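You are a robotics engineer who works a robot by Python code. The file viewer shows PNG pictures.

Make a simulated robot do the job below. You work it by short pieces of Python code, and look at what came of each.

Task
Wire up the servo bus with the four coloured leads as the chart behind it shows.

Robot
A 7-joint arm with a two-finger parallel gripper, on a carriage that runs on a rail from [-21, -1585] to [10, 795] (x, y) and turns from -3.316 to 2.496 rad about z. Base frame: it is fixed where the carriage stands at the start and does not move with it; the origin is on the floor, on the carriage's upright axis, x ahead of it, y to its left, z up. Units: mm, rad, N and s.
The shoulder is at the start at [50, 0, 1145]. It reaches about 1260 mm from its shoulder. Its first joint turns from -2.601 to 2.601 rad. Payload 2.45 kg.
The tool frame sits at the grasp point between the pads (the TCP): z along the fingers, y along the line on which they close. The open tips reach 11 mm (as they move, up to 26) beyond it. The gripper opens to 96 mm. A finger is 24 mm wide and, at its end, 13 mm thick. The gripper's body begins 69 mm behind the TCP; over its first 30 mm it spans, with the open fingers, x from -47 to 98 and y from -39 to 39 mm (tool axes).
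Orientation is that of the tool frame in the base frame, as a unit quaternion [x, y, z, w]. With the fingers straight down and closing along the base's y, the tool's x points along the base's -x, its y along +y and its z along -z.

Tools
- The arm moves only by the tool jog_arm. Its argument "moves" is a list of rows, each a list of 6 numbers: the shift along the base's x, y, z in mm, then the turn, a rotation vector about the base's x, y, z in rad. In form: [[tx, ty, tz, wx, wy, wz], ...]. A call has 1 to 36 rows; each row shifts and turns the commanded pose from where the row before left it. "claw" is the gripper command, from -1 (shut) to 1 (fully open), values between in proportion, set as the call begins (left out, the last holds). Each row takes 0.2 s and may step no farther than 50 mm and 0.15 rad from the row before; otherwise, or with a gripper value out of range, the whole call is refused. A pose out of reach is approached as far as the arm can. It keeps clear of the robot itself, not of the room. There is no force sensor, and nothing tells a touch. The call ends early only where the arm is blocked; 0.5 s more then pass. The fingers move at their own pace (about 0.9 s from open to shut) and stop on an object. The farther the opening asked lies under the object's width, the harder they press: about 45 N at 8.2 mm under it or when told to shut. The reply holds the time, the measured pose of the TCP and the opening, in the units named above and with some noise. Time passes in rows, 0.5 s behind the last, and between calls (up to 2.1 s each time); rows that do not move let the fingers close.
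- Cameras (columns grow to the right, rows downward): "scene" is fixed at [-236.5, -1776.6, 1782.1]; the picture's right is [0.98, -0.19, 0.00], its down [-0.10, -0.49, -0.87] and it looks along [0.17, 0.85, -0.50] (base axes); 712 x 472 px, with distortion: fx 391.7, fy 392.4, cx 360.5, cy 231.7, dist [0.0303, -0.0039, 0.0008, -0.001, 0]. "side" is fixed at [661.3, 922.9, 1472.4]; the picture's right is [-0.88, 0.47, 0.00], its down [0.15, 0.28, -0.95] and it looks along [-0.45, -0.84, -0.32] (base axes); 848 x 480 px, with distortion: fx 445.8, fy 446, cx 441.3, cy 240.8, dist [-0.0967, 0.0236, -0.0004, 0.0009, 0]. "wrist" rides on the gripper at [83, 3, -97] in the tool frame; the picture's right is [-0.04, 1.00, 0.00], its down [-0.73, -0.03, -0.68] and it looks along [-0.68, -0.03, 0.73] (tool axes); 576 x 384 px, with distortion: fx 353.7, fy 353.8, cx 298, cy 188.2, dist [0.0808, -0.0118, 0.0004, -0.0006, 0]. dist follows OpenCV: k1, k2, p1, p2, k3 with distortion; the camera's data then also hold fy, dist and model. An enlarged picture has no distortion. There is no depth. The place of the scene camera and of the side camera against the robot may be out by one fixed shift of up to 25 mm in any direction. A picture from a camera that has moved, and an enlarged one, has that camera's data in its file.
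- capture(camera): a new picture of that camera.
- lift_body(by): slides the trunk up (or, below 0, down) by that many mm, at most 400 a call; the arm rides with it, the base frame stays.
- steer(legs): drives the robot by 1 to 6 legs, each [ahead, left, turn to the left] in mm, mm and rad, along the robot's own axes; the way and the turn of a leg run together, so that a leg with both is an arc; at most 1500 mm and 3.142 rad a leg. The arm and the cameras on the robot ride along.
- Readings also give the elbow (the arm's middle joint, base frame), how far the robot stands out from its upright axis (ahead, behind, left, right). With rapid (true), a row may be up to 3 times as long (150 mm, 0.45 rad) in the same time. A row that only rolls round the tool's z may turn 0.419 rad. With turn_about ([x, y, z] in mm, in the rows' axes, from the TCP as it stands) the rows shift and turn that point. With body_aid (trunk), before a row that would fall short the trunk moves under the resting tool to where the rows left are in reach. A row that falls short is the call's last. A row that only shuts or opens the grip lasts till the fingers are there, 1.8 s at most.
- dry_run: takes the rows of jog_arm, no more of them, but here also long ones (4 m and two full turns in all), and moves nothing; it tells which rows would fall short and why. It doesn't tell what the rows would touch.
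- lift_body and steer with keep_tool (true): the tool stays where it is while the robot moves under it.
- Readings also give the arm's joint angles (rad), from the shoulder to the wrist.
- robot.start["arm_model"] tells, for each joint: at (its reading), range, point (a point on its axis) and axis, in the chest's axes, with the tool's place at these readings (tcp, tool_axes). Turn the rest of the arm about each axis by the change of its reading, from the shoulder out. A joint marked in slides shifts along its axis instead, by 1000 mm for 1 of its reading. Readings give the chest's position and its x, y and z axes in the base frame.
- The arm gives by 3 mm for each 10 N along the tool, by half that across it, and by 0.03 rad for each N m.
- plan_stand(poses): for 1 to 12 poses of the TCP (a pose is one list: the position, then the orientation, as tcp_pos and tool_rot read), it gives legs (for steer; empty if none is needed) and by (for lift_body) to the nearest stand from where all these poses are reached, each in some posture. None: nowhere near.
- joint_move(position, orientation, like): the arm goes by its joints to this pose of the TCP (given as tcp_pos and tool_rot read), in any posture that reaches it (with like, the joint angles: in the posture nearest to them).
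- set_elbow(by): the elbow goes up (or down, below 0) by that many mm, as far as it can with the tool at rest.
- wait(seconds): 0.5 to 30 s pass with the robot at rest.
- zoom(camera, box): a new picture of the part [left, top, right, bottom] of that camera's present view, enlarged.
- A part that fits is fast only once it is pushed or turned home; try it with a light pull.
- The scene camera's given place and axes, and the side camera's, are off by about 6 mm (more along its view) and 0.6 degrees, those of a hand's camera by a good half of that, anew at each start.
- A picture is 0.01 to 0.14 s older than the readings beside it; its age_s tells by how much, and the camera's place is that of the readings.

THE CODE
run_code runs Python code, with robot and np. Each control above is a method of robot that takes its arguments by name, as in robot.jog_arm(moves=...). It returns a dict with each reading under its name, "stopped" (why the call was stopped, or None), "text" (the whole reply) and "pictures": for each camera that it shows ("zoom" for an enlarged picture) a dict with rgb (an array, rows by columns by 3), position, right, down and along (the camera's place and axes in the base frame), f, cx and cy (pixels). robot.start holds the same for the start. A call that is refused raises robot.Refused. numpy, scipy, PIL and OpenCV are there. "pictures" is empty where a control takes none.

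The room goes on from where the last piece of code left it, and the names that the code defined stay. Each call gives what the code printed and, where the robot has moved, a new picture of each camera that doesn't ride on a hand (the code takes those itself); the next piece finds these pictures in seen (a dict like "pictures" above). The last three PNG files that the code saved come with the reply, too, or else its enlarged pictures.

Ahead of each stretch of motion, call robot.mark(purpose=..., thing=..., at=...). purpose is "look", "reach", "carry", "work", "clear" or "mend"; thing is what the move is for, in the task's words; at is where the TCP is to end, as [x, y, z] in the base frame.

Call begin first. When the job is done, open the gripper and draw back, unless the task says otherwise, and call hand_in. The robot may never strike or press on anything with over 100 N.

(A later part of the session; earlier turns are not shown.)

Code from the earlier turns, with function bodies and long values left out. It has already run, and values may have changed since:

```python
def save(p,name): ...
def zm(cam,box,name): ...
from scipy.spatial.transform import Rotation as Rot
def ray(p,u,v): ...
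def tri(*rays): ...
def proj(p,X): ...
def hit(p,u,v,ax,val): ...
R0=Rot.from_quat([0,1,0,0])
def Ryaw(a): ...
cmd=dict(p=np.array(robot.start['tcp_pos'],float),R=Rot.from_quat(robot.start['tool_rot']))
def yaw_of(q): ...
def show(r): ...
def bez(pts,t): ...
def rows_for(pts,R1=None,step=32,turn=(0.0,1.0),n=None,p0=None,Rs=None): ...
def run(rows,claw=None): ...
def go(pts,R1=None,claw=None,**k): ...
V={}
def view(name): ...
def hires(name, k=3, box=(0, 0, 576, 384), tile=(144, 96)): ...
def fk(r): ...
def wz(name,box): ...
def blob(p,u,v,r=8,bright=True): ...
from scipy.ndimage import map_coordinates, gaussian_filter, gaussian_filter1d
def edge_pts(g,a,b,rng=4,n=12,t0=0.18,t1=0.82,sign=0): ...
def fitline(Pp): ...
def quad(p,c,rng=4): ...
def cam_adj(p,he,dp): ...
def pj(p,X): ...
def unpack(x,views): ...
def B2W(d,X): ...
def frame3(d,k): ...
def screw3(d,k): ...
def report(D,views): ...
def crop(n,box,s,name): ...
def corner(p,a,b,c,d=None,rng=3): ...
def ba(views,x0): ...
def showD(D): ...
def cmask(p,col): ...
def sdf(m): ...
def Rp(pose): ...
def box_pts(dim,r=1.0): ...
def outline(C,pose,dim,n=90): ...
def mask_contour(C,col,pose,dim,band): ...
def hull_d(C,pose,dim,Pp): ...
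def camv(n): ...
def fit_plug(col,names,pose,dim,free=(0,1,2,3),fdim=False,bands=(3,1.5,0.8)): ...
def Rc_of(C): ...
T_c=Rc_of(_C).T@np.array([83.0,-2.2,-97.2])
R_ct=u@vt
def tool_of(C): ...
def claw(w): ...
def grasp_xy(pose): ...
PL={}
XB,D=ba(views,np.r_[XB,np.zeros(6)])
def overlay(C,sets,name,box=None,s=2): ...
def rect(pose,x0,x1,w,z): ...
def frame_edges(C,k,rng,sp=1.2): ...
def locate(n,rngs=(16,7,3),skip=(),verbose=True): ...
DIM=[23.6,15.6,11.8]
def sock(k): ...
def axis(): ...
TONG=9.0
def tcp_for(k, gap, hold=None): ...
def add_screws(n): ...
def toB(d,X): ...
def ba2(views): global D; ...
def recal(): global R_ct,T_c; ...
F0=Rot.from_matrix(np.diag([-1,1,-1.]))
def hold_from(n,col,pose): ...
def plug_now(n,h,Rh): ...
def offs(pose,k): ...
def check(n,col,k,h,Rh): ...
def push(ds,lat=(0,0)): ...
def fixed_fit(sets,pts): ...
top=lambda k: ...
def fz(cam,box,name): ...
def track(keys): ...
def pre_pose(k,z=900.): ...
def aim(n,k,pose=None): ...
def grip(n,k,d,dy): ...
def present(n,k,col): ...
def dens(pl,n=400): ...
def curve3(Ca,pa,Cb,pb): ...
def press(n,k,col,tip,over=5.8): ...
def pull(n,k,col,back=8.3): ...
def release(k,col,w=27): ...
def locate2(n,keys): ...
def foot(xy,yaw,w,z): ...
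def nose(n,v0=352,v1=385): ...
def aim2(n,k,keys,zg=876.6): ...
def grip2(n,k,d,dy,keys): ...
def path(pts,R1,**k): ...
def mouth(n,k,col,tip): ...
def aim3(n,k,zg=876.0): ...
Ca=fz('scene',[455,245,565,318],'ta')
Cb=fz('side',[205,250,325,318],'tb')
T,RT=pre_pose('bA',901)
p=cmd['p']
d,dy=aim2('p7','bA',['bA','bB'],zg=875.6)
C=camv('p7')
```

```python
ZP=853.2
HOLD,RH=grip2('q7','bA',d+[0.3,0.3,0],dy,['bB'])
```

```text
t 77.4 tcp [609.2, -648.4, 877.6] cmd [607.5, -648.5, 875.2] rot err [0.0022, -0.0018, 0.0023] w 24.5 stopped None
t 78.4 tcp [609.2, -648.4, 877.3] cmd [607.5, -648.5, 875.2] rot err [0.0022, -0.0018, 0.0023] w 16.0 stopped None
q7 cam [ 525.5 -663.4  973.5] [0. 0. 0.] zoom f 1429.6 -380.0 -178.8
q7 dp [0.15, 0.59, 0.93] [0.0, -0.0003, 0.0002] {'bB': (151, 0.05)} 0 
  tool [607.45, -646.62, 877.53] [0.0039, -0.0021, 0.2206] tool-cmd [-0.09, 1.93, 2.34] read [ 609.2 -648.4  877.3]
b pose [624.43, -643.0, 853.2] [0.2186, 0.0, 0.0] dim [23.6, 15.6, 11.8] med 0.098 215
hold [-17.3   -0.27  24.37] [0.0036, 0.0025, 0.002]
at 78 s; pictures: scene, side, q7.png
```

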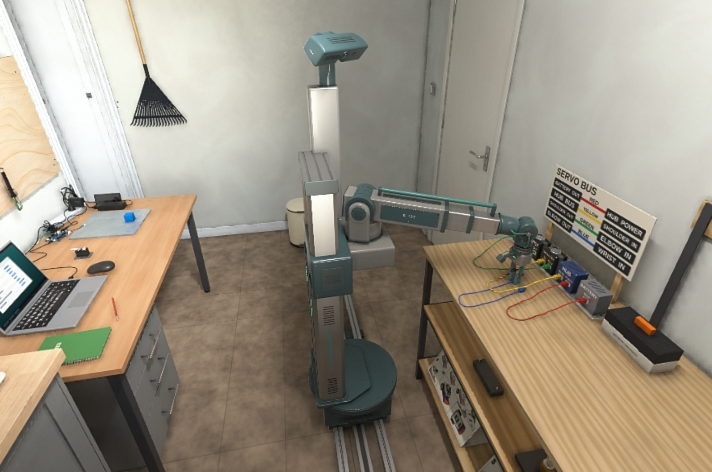

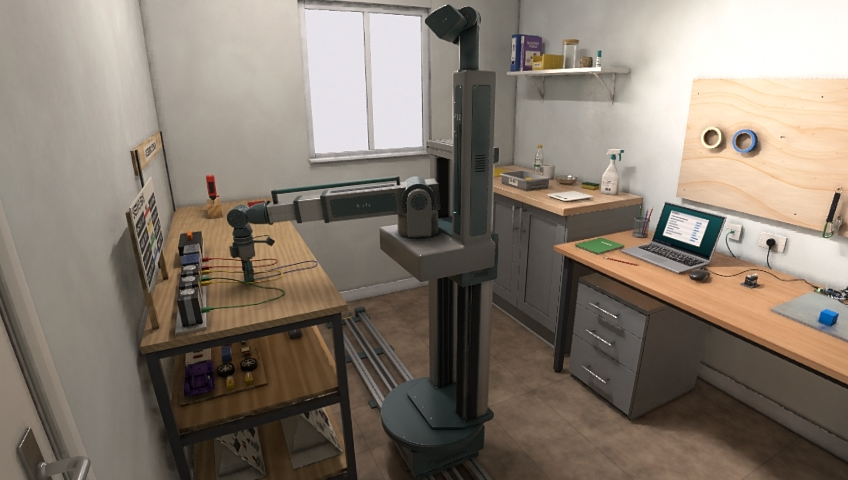

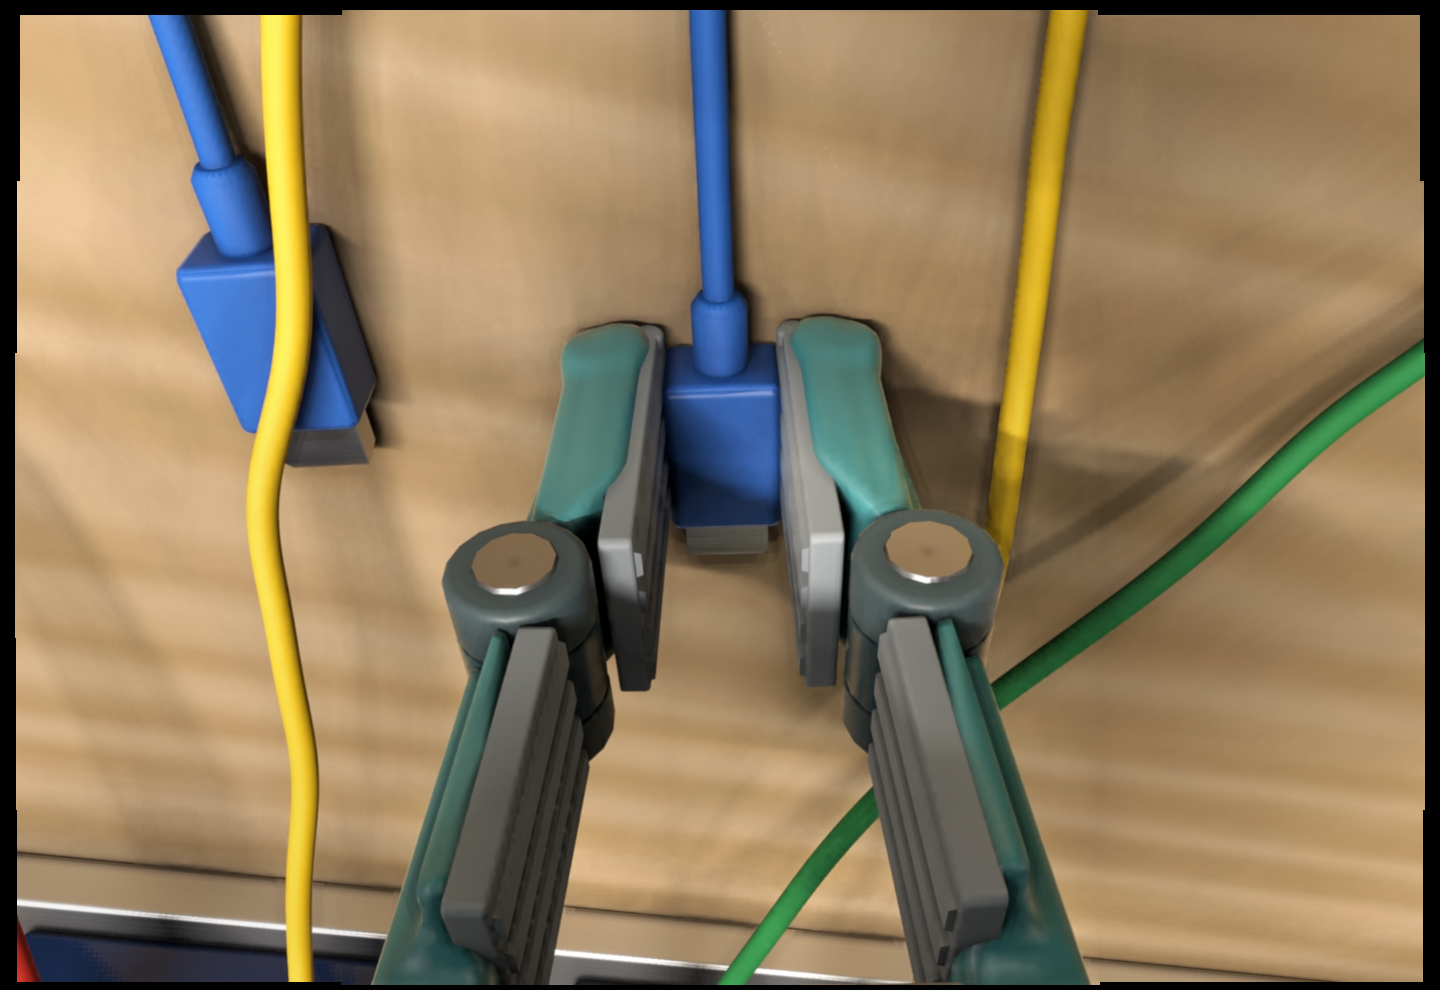

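```python
def edge1(prof,a,b):
    gr=np.linalg.norm(gaussian_filter1d(prof,1.0,axis=0,order=1),axis=1); j=a+np.argmax(gr[a:b]); return j+0.5*(gr[j-1]-gr[j+1])/(gr[j-1]-2*gr[j]+gr[j+1])
def size(n,dv=0):
    im=V[n]['rgb'].astype(float); ch=im/(im.sum(2,keepdims=True)+30)
    rear=np.mean([edge1(ch[:,c0:c0+10].mean(1),325+dv,368+dv) for c0 in(676,756)])
    fr=np.mean([edge1(ch[:,c0:c0+30].mean(1),505+dv,545+dv) for c0 in(693,735)])
    v=int(fr+12); pr=im[v-4:v+5].mean(0); tw=edge1(pr,760,774)-edge1(pr,681,694)
    v=int(rear-22); pr=ch[v-4:v+5].mean(0); sw=edge1(pr,738,756)-edge1(pr,684,700)
    return round(rear,2),round(fr,2),round(fr-rear,2),round(tw,2),round(sw,2)
def model(h):
    out=[]
    for X in([h[0]+23.6,h[1],h[2]+5.9],[h[0],h[1],h[2]-5.9]):
        c=T_c+R_ct@np.array(X); out.append(c[1]/c[2]*353.7*3+188.2*3)
    return np.round(out[0],2),np.round(out[1],2),np.round(out[1]-out[0],2)
for n,h in[('q1',[-16.21,-.25,22.64]),('q2',[-15.9,-.26,22.46]),('q3',[-17.9,-.3,22.03]),('q4',[-17.17,-.2,21.85]),('q5',[-15.93,-.35,25.39]),('q6',[-16.17,-.32,22.35]),('q7',[-17.3,-.27,24.37]),('q7',[-16.2,-.27,23.2])]:
    s_=size(n); m=model(h); print(n,[float(x) for x in s_],[float(x) for x in m],'len diff',round(s_[2]-m[2],2))
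```

```text
q1 [345.67, 528.23, 182.57, 81.49, 57.37] [341.61, 530.37, 188.75] len diff -6.18
q2 [344.34, 527.02, 182.68, 81.18, 57.53] [340.31, 529.56, 189.25] len diff -6.57
q3 [358.8, 538.71, 179.91, 70.57, 57.13] [354.86, 542.09, 187.23] len diff -7.32
q4 [354.59, 534.76, 180.17, 79.55, 55.68] [350.88, 539.09, 188.21] len diff -8.04
q5 [333.12, 512.54, 179.43, 80.54, 55.65] [329.26, 516.36, 187.1] len diff -7.67
q6 [345.14, 527.89, 182.75, 113.89, 56.51] [342.5, 531.51, 189.01] len diff -6.26
q7 [344.62, 525.07, 180.45, 81.54, 56.76] [341.91, 528.17, 186.26] len diff -5.81
q7 [344.62, 525.07, 180.45, 81.54, 56.76] [339.38, 527.74, 188.36] len diff -7.91
at 78 s; pictures: none, as the robot has not moved
```

```python
HOLD=np.array([-17.05,-0.28,24.1]); RH=Rot.from_rotvec([0.0,0.002,0.0])*F0
OFF=np.array([0.5,0.0,0.7])
T=tcp_for('eOUT',TONG+5)-OFF; print(T)
robot.mark(purpose='carry',thing='blue lead, first plug to ELBOW OUT',at=(T+[14,0,0]).tolist())
p=cmd['p']
r=run(path([p+[2,0,62],[630,-620,950],[660,-500,945],[672,T[1]-4,T[2]+4],[T[0]-30,T[1],T[2]],T],Ryaw(D['psi']-0.003),step=22,turn=(0.55,0.95)))
tip=present('r1','eOUT','b'); Ca=fz('scene',[445,225,595,325],'ta')
```

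```text
[ 733.36 -421.23  915.73]
[[608, -648, 885], [610, -646, 899], [614, -637, 915], [621, -621, 927], [629, -599, 934], [637, -575, 937], [645, -549, 937], [654, -523, 936], [663, -498, 933], [672, -474, 929], [683, -453, 925], [695, -436, 921], [710, -425, 917], [724, -422, 916], [733, -421, 916]]
t 81.9 tcp [733.3, -422.3, 916.7] cmd [733.4, -421.2, 915.7] rot err [0.006, 0.002, 0.0046] w 16.0 stopped None
r1 cam [ 649.7  -417.59 1012.7 ] [0.   0.02 0.  ] zoom f 1429.6 -380.0 -178.8
r1 dp [-0.11, 0.9, 0.99] [-0.0003, 0.0016, -0.0004] med px 0.08 {'eIN': 14, 'eOUT': 20, 'wIN': 56, 'wOUT': 37} 
  tool [732.67, -419.18, 916.56] [0.0061, 0.0001, -0.0076] tool-cmd [-0.69, 2.05, 0.83]
pred [ 749.71 -419.44  892.46] [-0.0076, 0.0021, 0.0061] tip, front rel. socket [-6.22  2.29  0.11] [-15.22   2.25   0.13]
b pose [749.63, -419.51, 892.46] [-0.0092, 0.0021, 0.0061] dim [23.6, 15.6, 11.8] med 0.102 173
fit tip, front [-6.3   2.2   0.11] [-15.3    2.18   0.13]
at 82 s; pictures: scene, side, r1.png, o.png, ta.png
```

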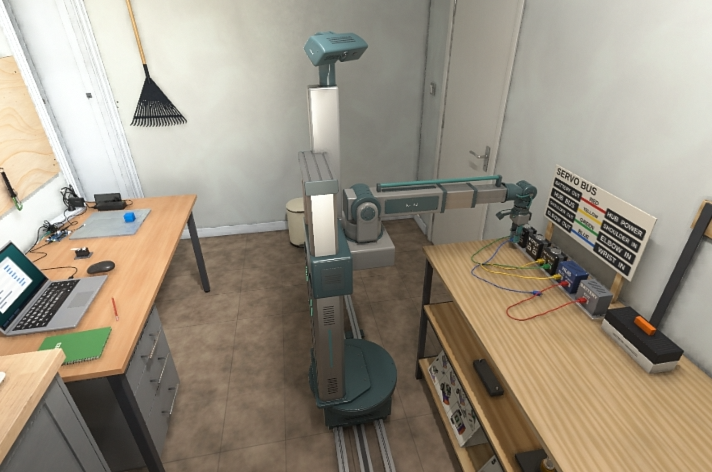

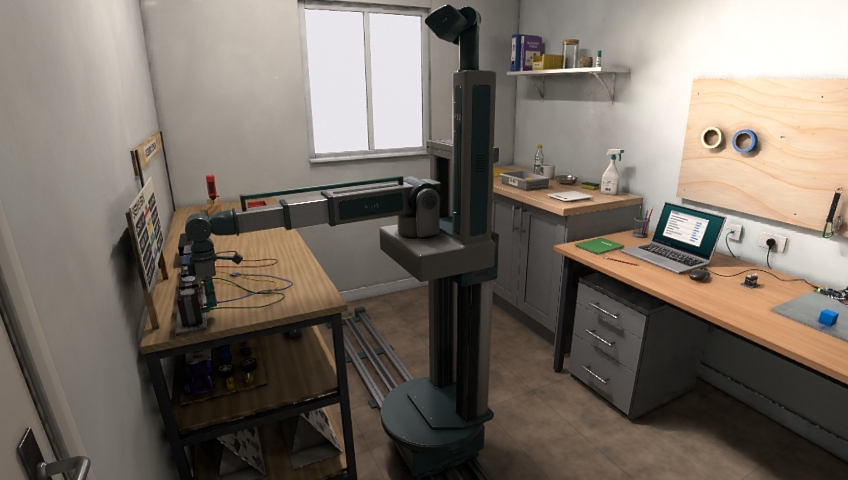

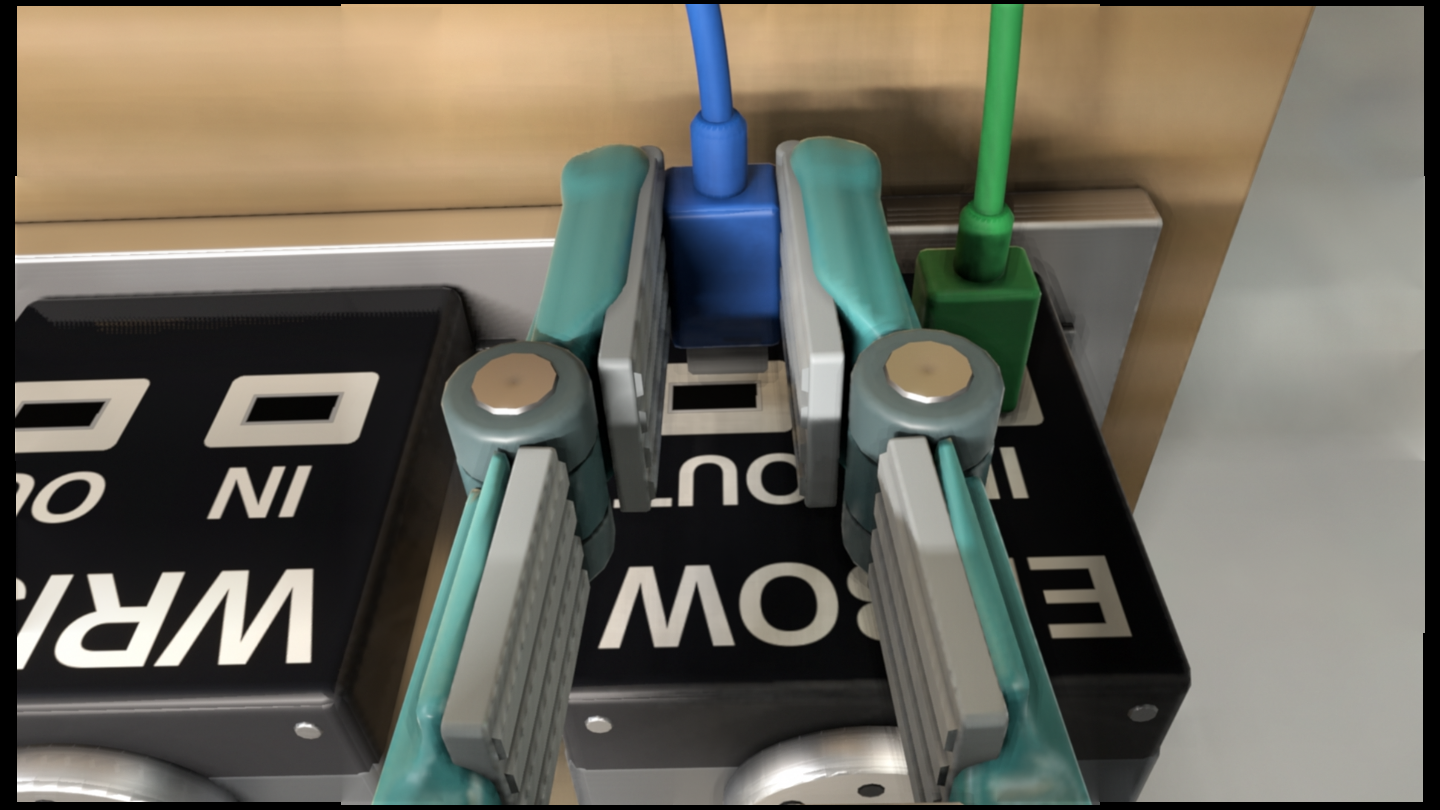

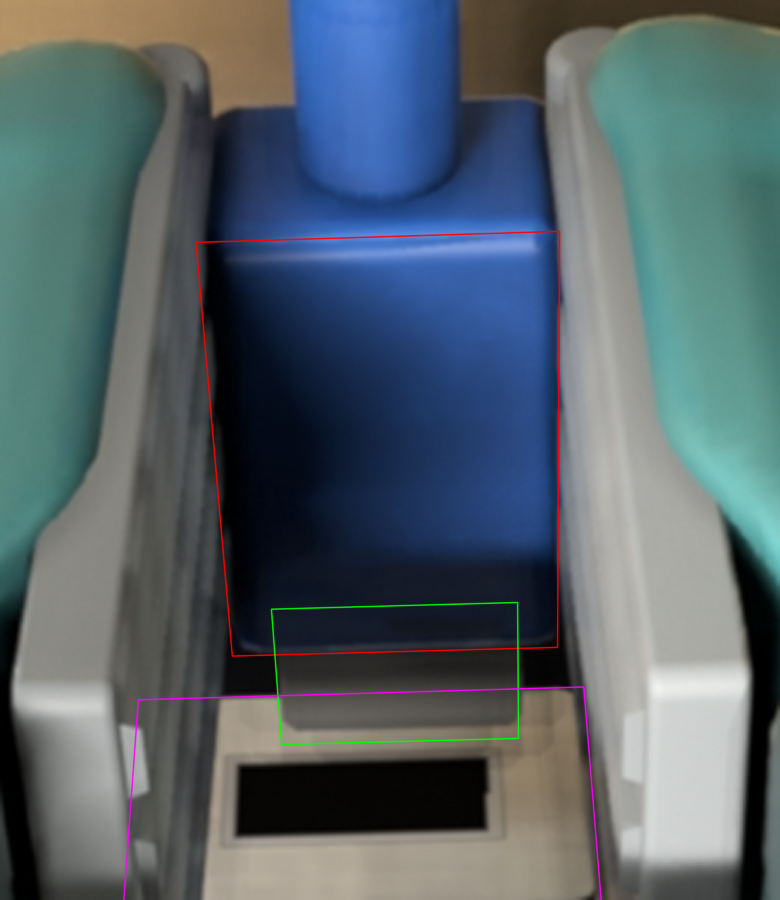

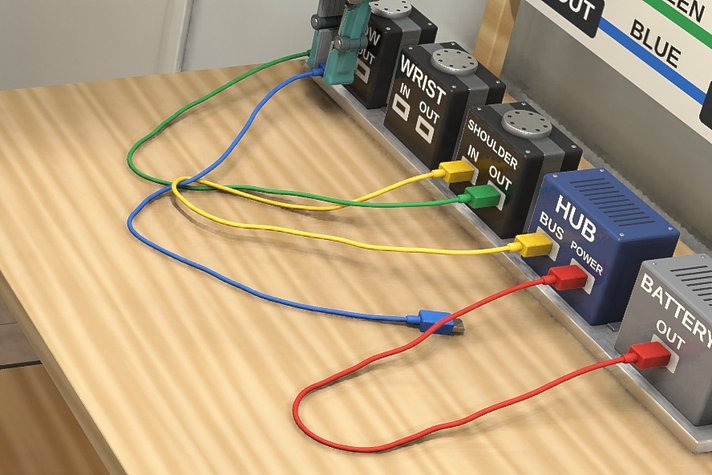

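```python
tip=mouth('r2','eOUT','b',tip)
if abs(tip[1])<0.9 and abs(tip[2])<0.9:
    front=press('r3','eOUT','b',tip*[1,0.7,0.7],over=5.8); print(nose('r3',345,380))
```

```text
t 83.2 tcp [737.7, -423.6, 916.4] cmd [738.0, -423.6, 915.6] rot err [0.004, -0.0, 0.0046] w 16.0 stopped None
r2 cam [ 654.8 -419.1 1013.3] [0. 0. 0.] zoom f 1429.6 -380.0 -178.8
r2 dp [-0.25, 0.31, 0.39] [0.0003, 0.0009, -0.0003] med px 0.05 {'eIN': 13, 'eOUT': 17, 'wIN': 56, 'wOUT': 37} 
  tool [737.53, -421.3, 916.48] [0.006, 0.0011, -0.0077] tool-cmd [-0.43, 2.27, 0.86]
pred [ 754.55 -421.56  892.36] [-0.0077, 0.0031, 0.006] tip, front rel. socket [-1.36  0.22  0.01] [-10.36   0.19   0.03]
b pose [754.41, -421.55, 892.36] [-0.0038, 0.0031, 0.006] dim [23.6, 15.6, 11.8] med 0.137 178
fit tip, front [-1.5   0.27  0.01] [-10.5    0.2    0.03]
t 84.7 tcp [748.9, -425.1, 916.4] cmd [754.1, -423.9, 915.6] rot err [0.0041, 0.01, 0.0086] w 16.0 stopped None
r3 cam [ 667.6 -419.2 1013. ] [0. 0. 0.] zoom f 1429.6 -380.0 -178.8
r3 dp [-0.71, -0.08, 1.07] [-0.0009, 0.0006, -0.0006] med px 0.05 {'eIN': 14, 'eOUT': 4, 'wIN': 56, 'wOUT': 27} 
  tool [748.74, -421.7, 915.9] [0.0067, 0.0127, -0.0075] tool-cmd [-5.38, 2.21, 0.28]
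pred [ 765.47 -421.95  891.58] [-0.0075, 0.0148, 0.0066] tip, front rel. socket [ 9.57 -0.04 -0.88] [ 0.57 -0.07 -0.75]
b pose [765.92, -421.95, 891.58] [-0.0047, 0.0148, 0.0066] dim [23.6, 15.6, 11.8] med 0.063 120
fit tip, front [10.01 -0.   -0.88] [ 1.01 -0.06 -0.75]
(np.float64(358.29), np.float64(210.62))
at 85 s; pictures: scene, side, r2.png, r3.png, o.png
```

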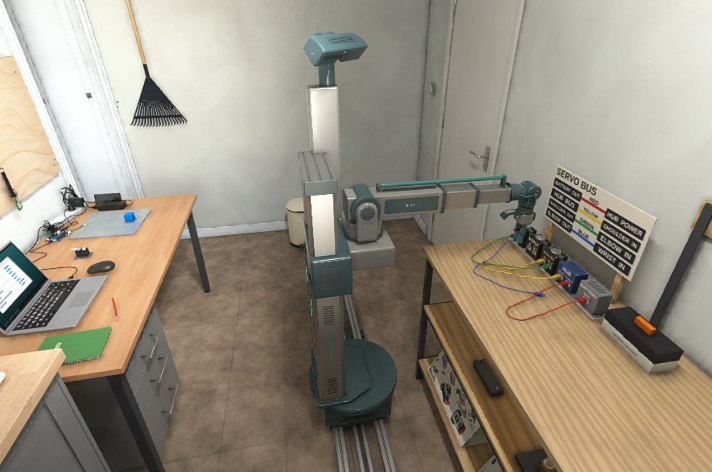

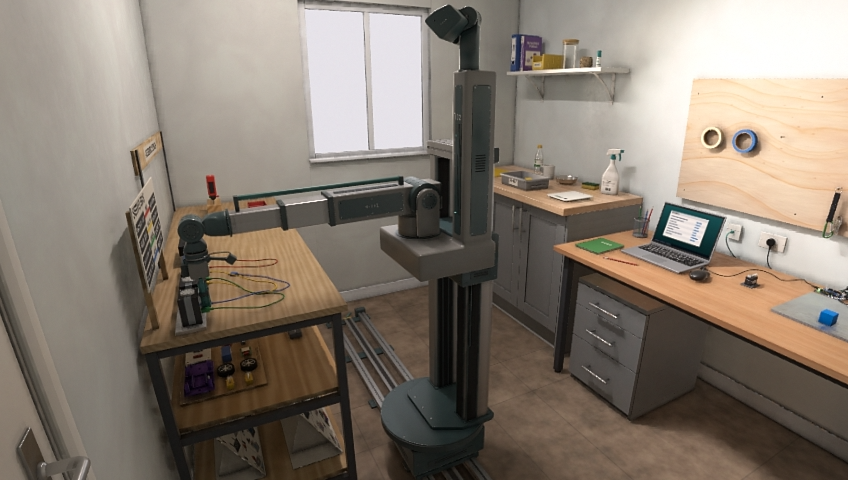

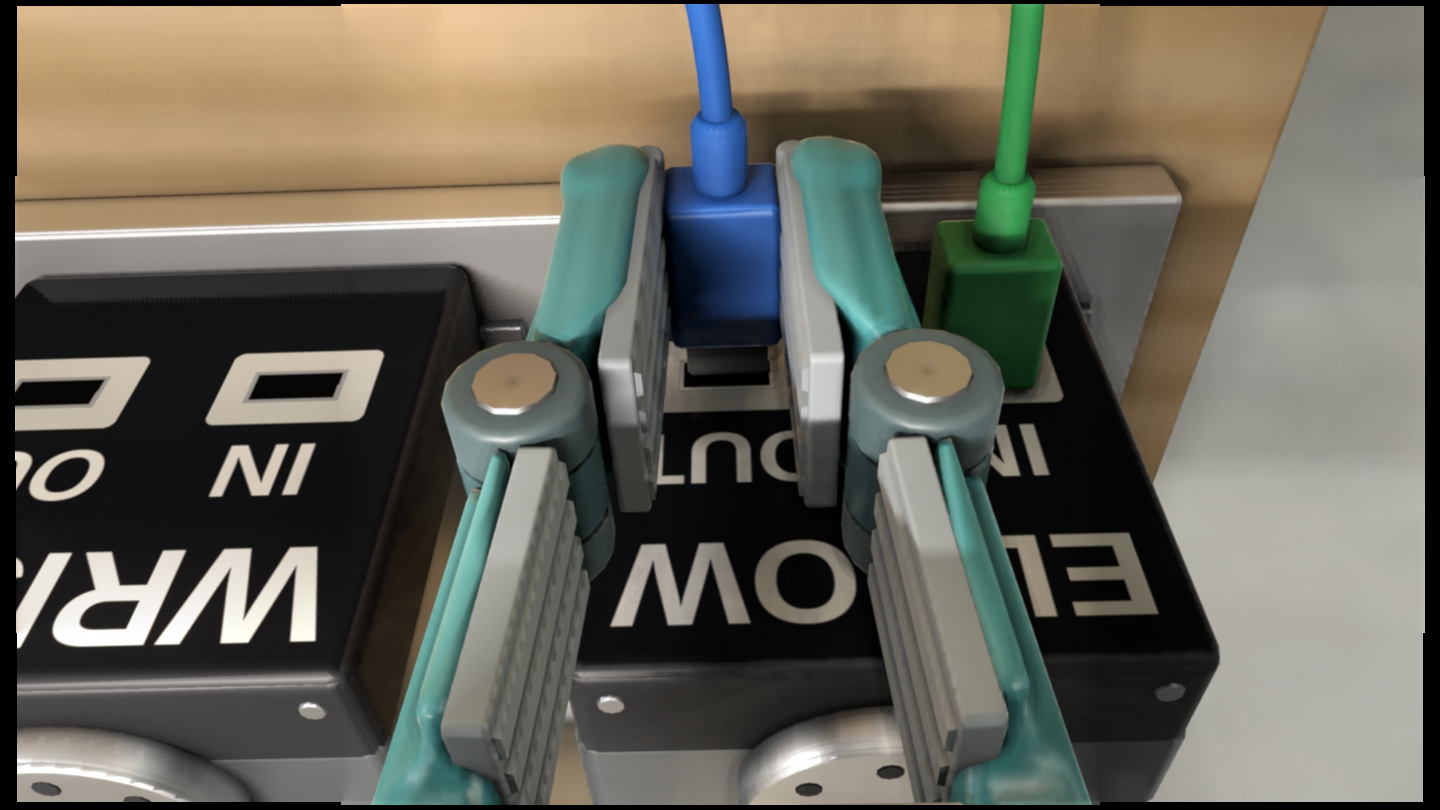

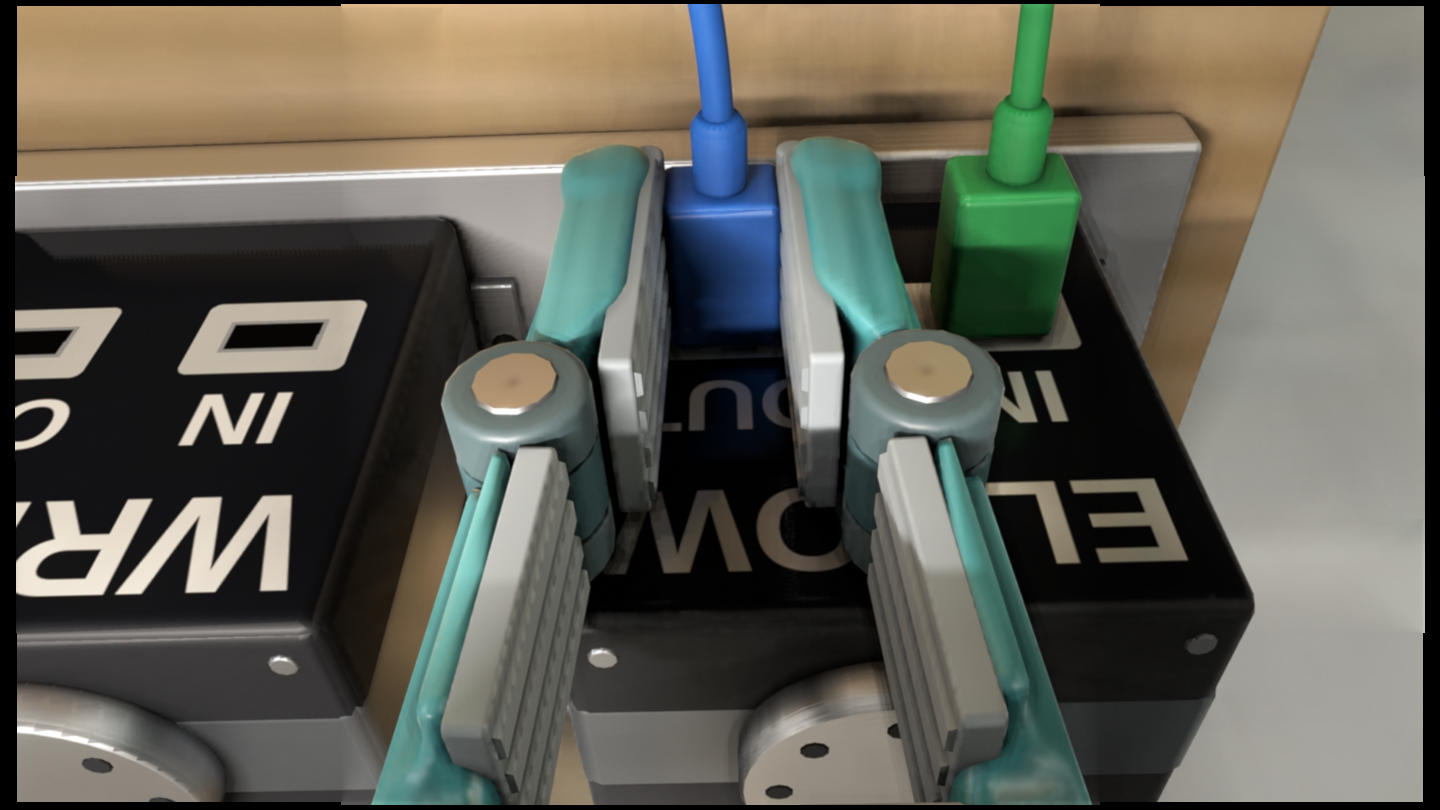

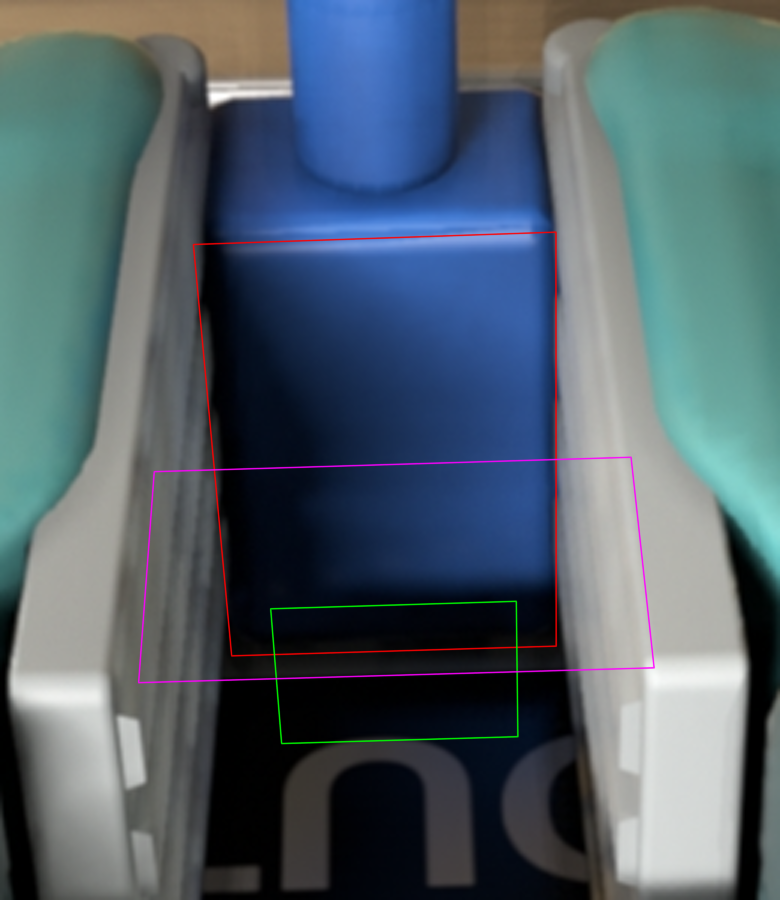

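```python
pull('r4','eOUT','b',8.3); print(nose('r4',345,380))
Ca=fz('scene',[462,240,572,313],'ta'); Cb=fz('side',[195,250,315,318],'tb'); Cc=fz('scene',[468,252,513,282],'tc')
```

```text
t 85.4 tcp [748.6, -425.1, 916.2] cmd [745.8, -423.8, 915.6] rot err [0.004, -0.0, 0.0066] w 16.0 stopped None
r4 cam [ 665.9 -418.6 1011.8] [0. 0. 0.] zoom f 1429.6 -380.0 -178.8
r4 dp [-0.6, -0.44, 0.89] [-0.0011, 0.0012, 0.0007] med px 0.08 {'eIN': 14, 'eOUT': 4, 'wIN': 56, 'wOUT': 27} 
  tool [748.44, -421.65, 915.62] [0.0056, -0.0005, -0.0084] tool-cmd [2.63, 2.16, 0.0]
front rel. socket [ 0.59 -0.07 -0.8 ]
(np.float64(359.07), np.float64(210.68))
at 85 s; pictures: scene, side, ta.png, tb.png, tc.png
```

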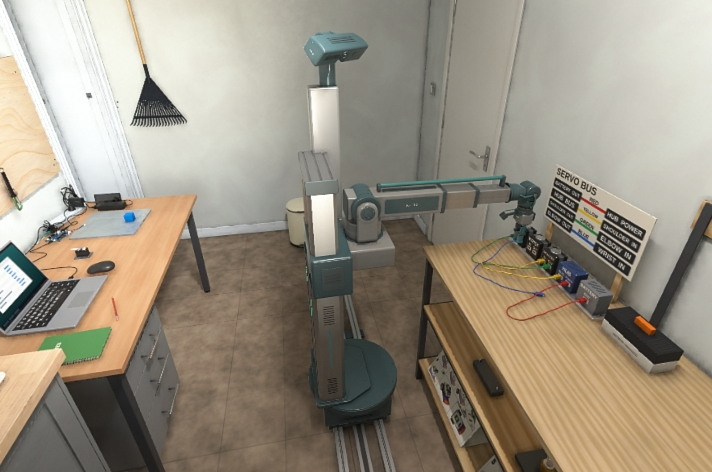

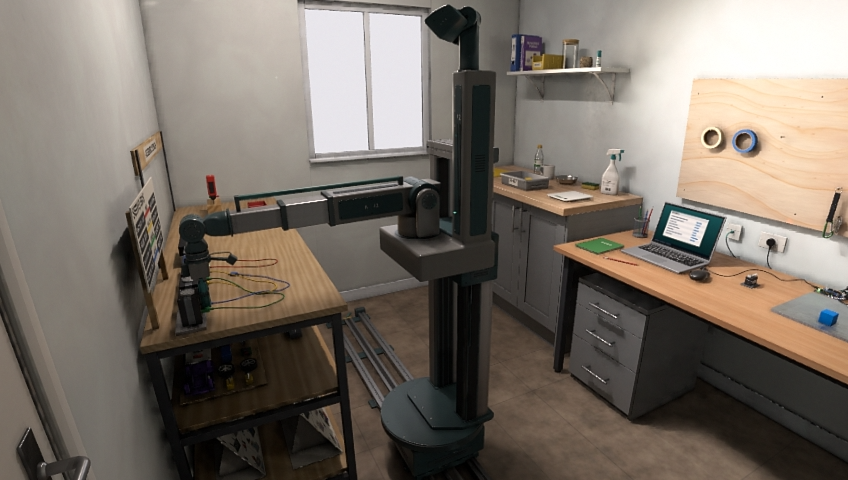

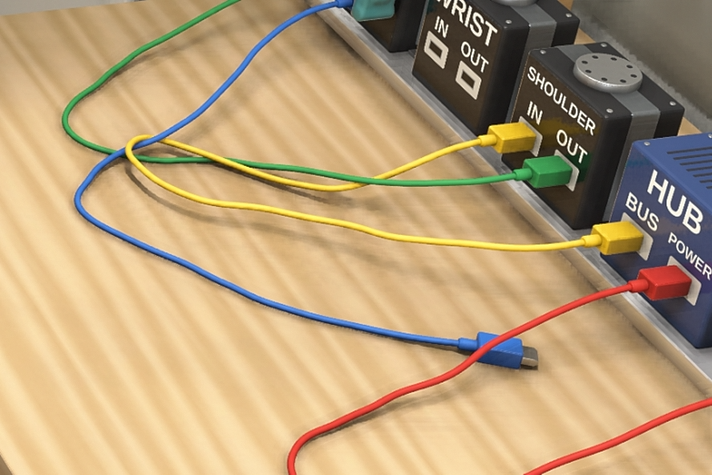

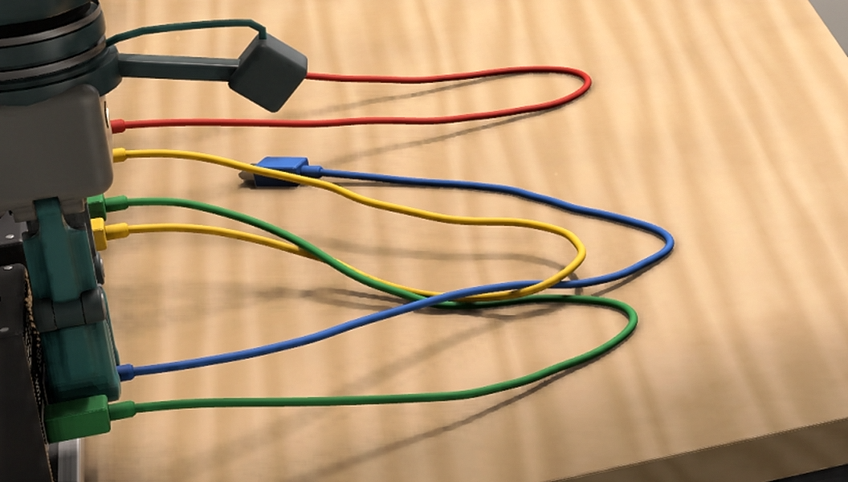

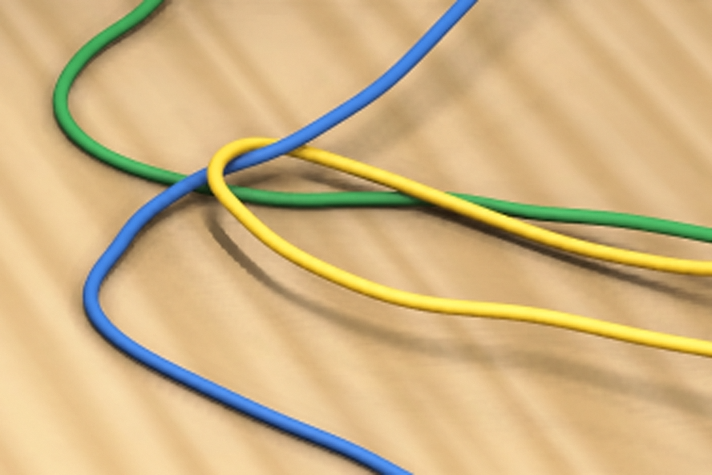

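```python
print('yB');print(curve3(Ca,[(580,243),(540,247),(500,247),(450,243),(400,237),(350,224),(300,215),(250,207),(200,198),(160,180),(135,160)],Cb,[(125,154),(180,155),(230,163),(280,176),(330,187),(380,205),(430,216),(480,222),(530,224),(565,234),(582,255)]).round(0))
print('yA');print(curve3(Ca,[(480,141),(440,154),(400,170),(360,184),(320,188),(280,180),(240,167),(200,151),(160,139)],Cb,[(128,230),(180,228),(240,235),(300,251),(350,273),(400,290),(450,298),(510,296),(550,283),(575,268)]).round(0))
print('g');print(curve3(Ca,[(510,178),(470,183),(420,183),(370,180),(320,172),(270,166),(220,162),(170,160)],Cb,[(128,203),(180,203),(230,215),(290,241),(340,268),(390,290),(440,303),(500,302),(550,298),(600,302)]).round(0))
print('red');print(curve3(Ca,[(620,290),(580,301),(540,319),(500,339),(470,361),(440,378),(400,392),(360,412),(320,431)],Cb,[(125,125),(200,124),(260,124),(330,123),(400,121),(470,117),(530,110),(570,100),(588,85)]).round(0))
print('blue');print(curve3(Ca,[(450,343),(400,336),(350,326),(300,313),(250,296),(200,270),(150,248),(100,225)],Cb,[(322,173),(380,178),(440,184),(500,189),(560,204),(620,218),(660,230),(672,242)]).round(0))
X=tri(ray(Ca,498,343),ray(Cb,282,163))[0]; print(X)
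p0=np.r_[X[:2]+12*np.array([np.cos(-.4),np.sin(-.4)]),853.4,-0.4,0,0]
p_,_=fit_plug('b',[Ca,Cb],p0,DIM,free=(0,1,3),bands=(5,3,1.5,1)); print(grasp_xy(p_))
```

```text
yB
[[ 726. -702.  892.    0.]
 [ 704. -697.  889.    0.]
 [ 685. -687.  885.    0.]
 [ 663. -671.  880.    0.]
 [ 641. -654.  875.    0.]
 [ 623. -632.  872.    0.]
 [ 601. -612.  867.    0.]
 [ 578. -594.  865.    0.]
 [ 553. -578.  864.    0.]
 [ 538. -555.  864.    0.]
 [ 533. -531.  864.    0.]]
yA
[[ 729. -594.  893.    0.]
 [ 703. -594.  887.    0.]
 [ 678. -593.  878.    0.]
 [ 656. -588.  867.    0.]
 [ 638. -575.  857.    0.]
 [ 621. -557.  853.    0.]
 [ 604. -537.  852.    0.]
 [ 586. -518.  855.    0.]
 [ 565. -504.  858.    0.]]
g
[[ 726. -632.  891.    0.]
 [ 703. -627.  888.    0.]
 [ 680. -612.  880.    0.]
 [ 660. -592.  872.    0.]
 [ 641. -567.  864.    0.]
 [ 621. -544.  856.    0.]
 [ 597. -526.  850.    0.]
 [ 567. -516.  849.    0.]]
red
[[ 721. -747.  892.    0.]
 [ 697. -746.  888.    0.]
 [ 670. -750.  881.    0.]
 [ 643. -754.  875.    0.]
 [ 622. -762.  868.    0.]
 [ 601. -766.  863.    0.]
 [ 576. -768.  859.    0.]
 [ 549. -774.  854.    0.]
 [ 521. -780.  850.    0.]]
blue
[[ 634. -728.  853.    0.]
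 [ 611. -713.  851.    0.]
 [ 589. -697.  849.    0.]
 [ 567. -680.  849.    0.]
 [ 546. -658.  849.    0.]
 [ 528. -629.  850.    0.]
 [ 509. -602.  850.    0.]
 [ 490. -573.  849.    0.]]
[ 655.76 -739.85  858.97]
b pose [666.37, -746.29, 853.4] [-0.5273, 0.0, 0.0] dim [23.6, 15.6, 11.8] med 0.128 56
[ 652.11 -737.99]
at 85 s; pictures: none, as the robot has not moved
```

```python
PL['bB']=np.r_[p_[:3],-0.56,0,0]
release('eOUT','b',24.5)
OFF=np.array([0.7,0.3,0.8])
ax=Rp(PL['bB'])[:,0]; T,RT=pre_pose('bB',902); T=T-ax*38; print(T)
robot.mark(purpose='reach',thing='blue lead, second plug',at=np.r_[grasp_xy(PL['bB']),876].tolist())
p=cmd['p']
r=run(path([p+[-4,0,50],p+[-12,0,62],[670,-580,975],[T[0]+5,T[1]+20,968],[T[0],T[1],938],T],RT,step=30,turn=(0.2,0.85)))
hires('p8',k=3,box=(60,0,540,330)); C,pt,Rt=locate2('p8',['bB'])
```

```text
t 86.2 tcp [746.9, -423.9, 915.8] cmd [745.8, -423.8, 915.6] rot err [-0.004, -0.004, 0.0046] w 24.5 stopped None
[ 619.5  -717.64  901.2 ]
[[744, -424, 930], [738, -432, 949], [727, -453, 961], [714, -482, 967], [699, -515, 969], [685, -550, 968], [670, -585, 966], [656, -620, 962], [643, -653, 956], [632, -682, 947], [624, -705, 933], [620, -716, 915], [619, -718, 901]]
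t 89.3 tcp [619.9, -718.6, 902.0] cmd [619.5, -717.6, 901.2] rot err [0.0014, -0.0025, 0.0027] w 24.5 stopped None
p8 cam [ 550.  -672.3  996.9] [0. 0. 0.] zoom f 1429.6 -380.0 -178.8
p8 dp [-0.43, 1.53, 1.72] [0.0018, -0.0023, -0.0012] {'bB': (168, 0.23)} 48 
  tool [619.24, -716.56, 901.71] [0.0065, -0.0045, -0.5606] tool-cmd [-0.26, 1.08, 0.51] read [ 619.9 -718.6  902. ]
at 89 s; pictures: scene, side, p8.png
```

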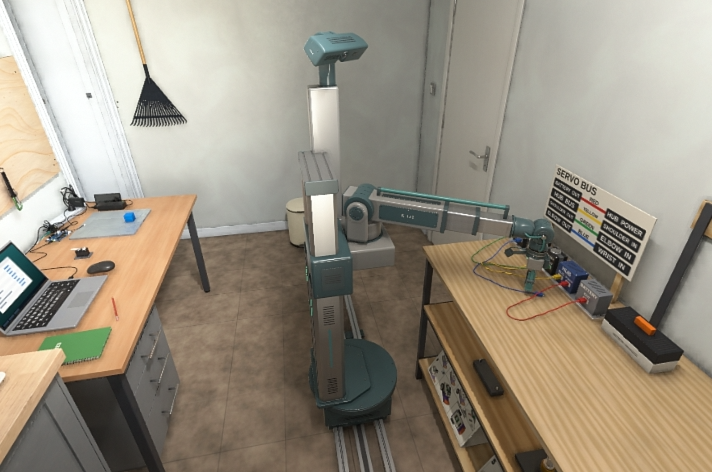

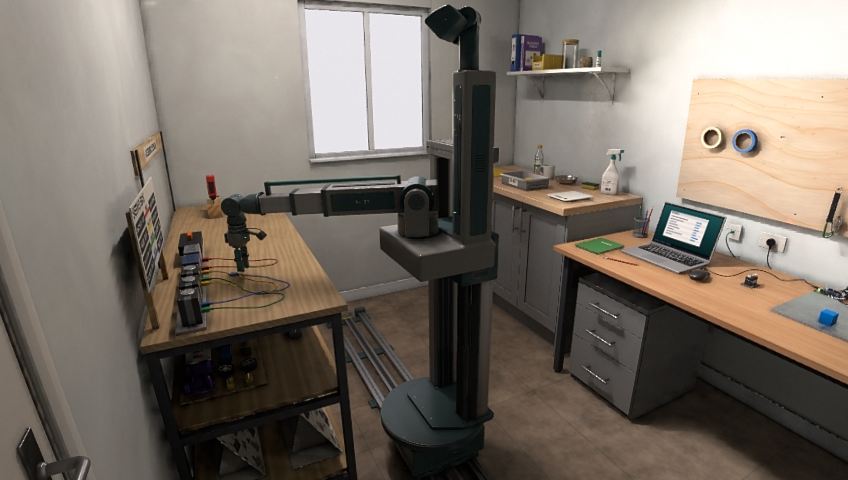

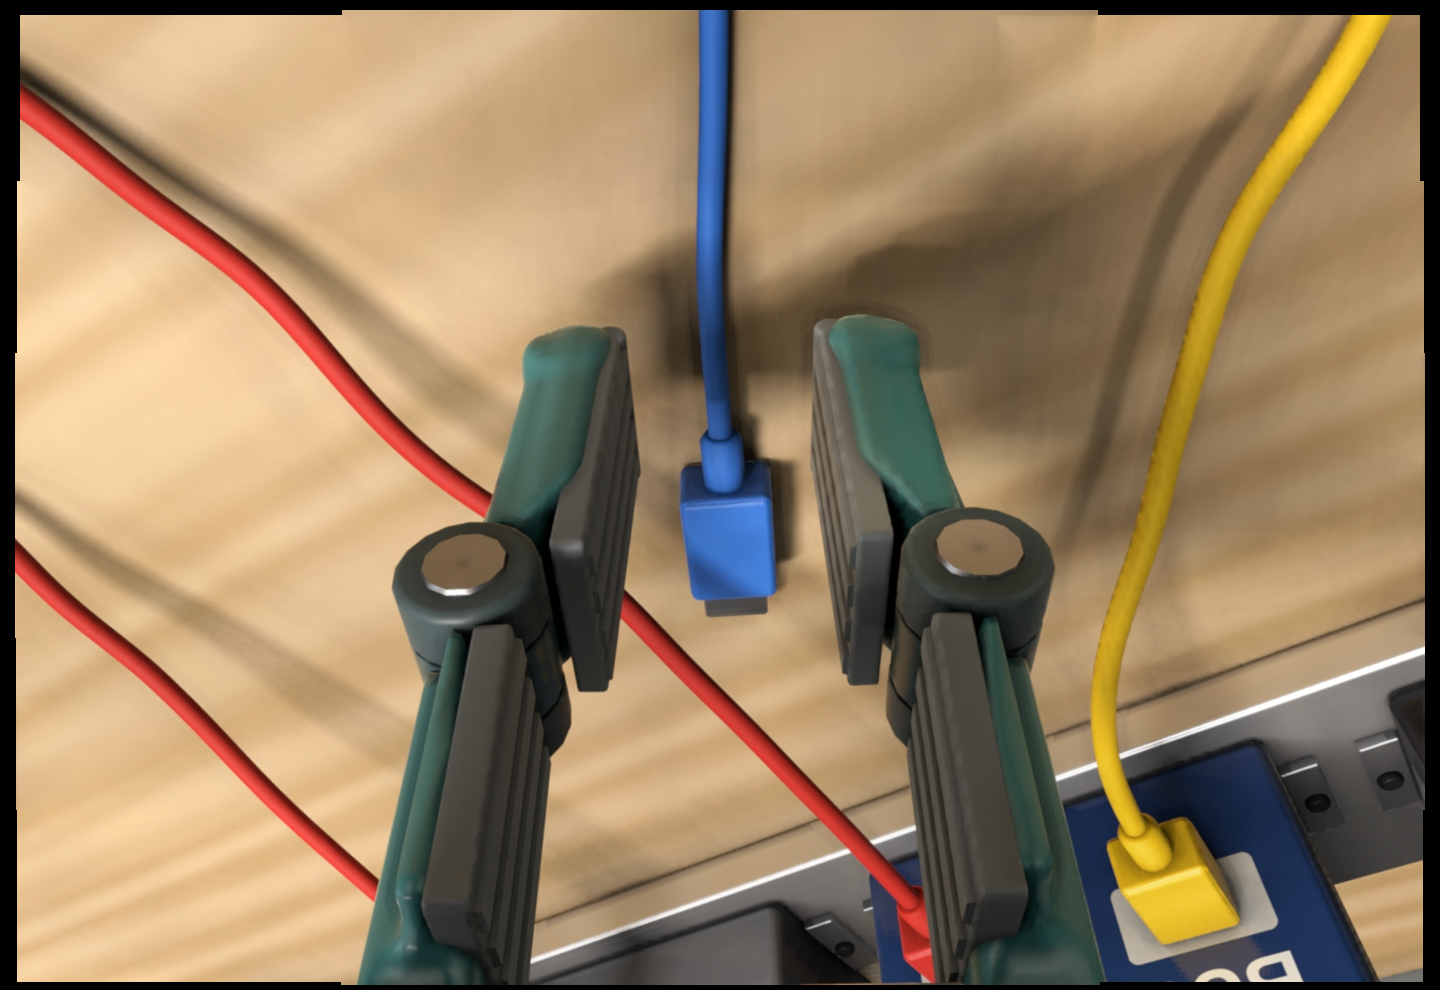

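```python
ZP=853.6
C,pt,Rt=locate('p8')
p_,_=fit_plug('b',['p8'],np.r_[PL['bB'][:2],ZP,PL['bB'][3],0,0],DIM,free=(0,1,3),bands=(4,2,1,.6)); PL['bB']=p_
d=np.r_[grasp_xy(p_),876.2]-pt; dy=p_[3]-(Rt*R0.inv()).as_rotvec()[2]; print(d,dy)
d[2]=np.clip(d[2],-26.0,-24.8)
p=cmd['p'].copy(); E_=p+d+0.6*Rp(p_)[:,0]
r=go([p+[0,0,-22],p+[d[0]*0.02,d[1]*0.02,-24],p+[d[0]*0.1,d[1]*0.1,-23.5],E_],Rot.from_rotvec([0,0,dy])*cmd['R'],n=7,turn=(0,0.4))
hires('p8b',k=3,box=(60,0,540,330)); C,pt,Rt=locate2('p8b',['bB'])
```

```text
p8 dp [0.2, 1.21, 1.72] [0.0008, -0.0009, 0.0005] med px 0.04 {'hBUS': 48} 
  tool [619.82, -716.86, 901.67] [0.0051, -0.0034, -0.5589] tool-cmd [0.32, 0.78, 0.47]
b pose [667.38, -746.04, 853.6] [-0.5155, 0.0, 0.0] dim [23.6, 15.6, 11.8] med 0.077 176
[ 33.2  -21.04 -25.47] 0.043422194917032475
t 91.0 tcp [654.8, -738.2, 877.4] cmd [653.2, -739.0, 875.7] rot err [0.0014, -0.0024, 0.0005] w 24.5 stopped None
p8b cam [ 582.6 -694.1  973.5] [0. 0. 0.] zoom f 1429.6 -380.0 -178.8
p8b dp [-0.36, 0.67, 0.72] [0.0, 0.0014, -0.0003] {'bB': (226, 0.21)} 29 
  tool [653.41, -736.52, 877.16] [0.0033, -0.0015, -0.519] tool-cmd [0.18, 2.46, 1.43] read [ 654.8 -738.2  877.4]
at 91 s; pictures: scene, side, p8b.png
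```

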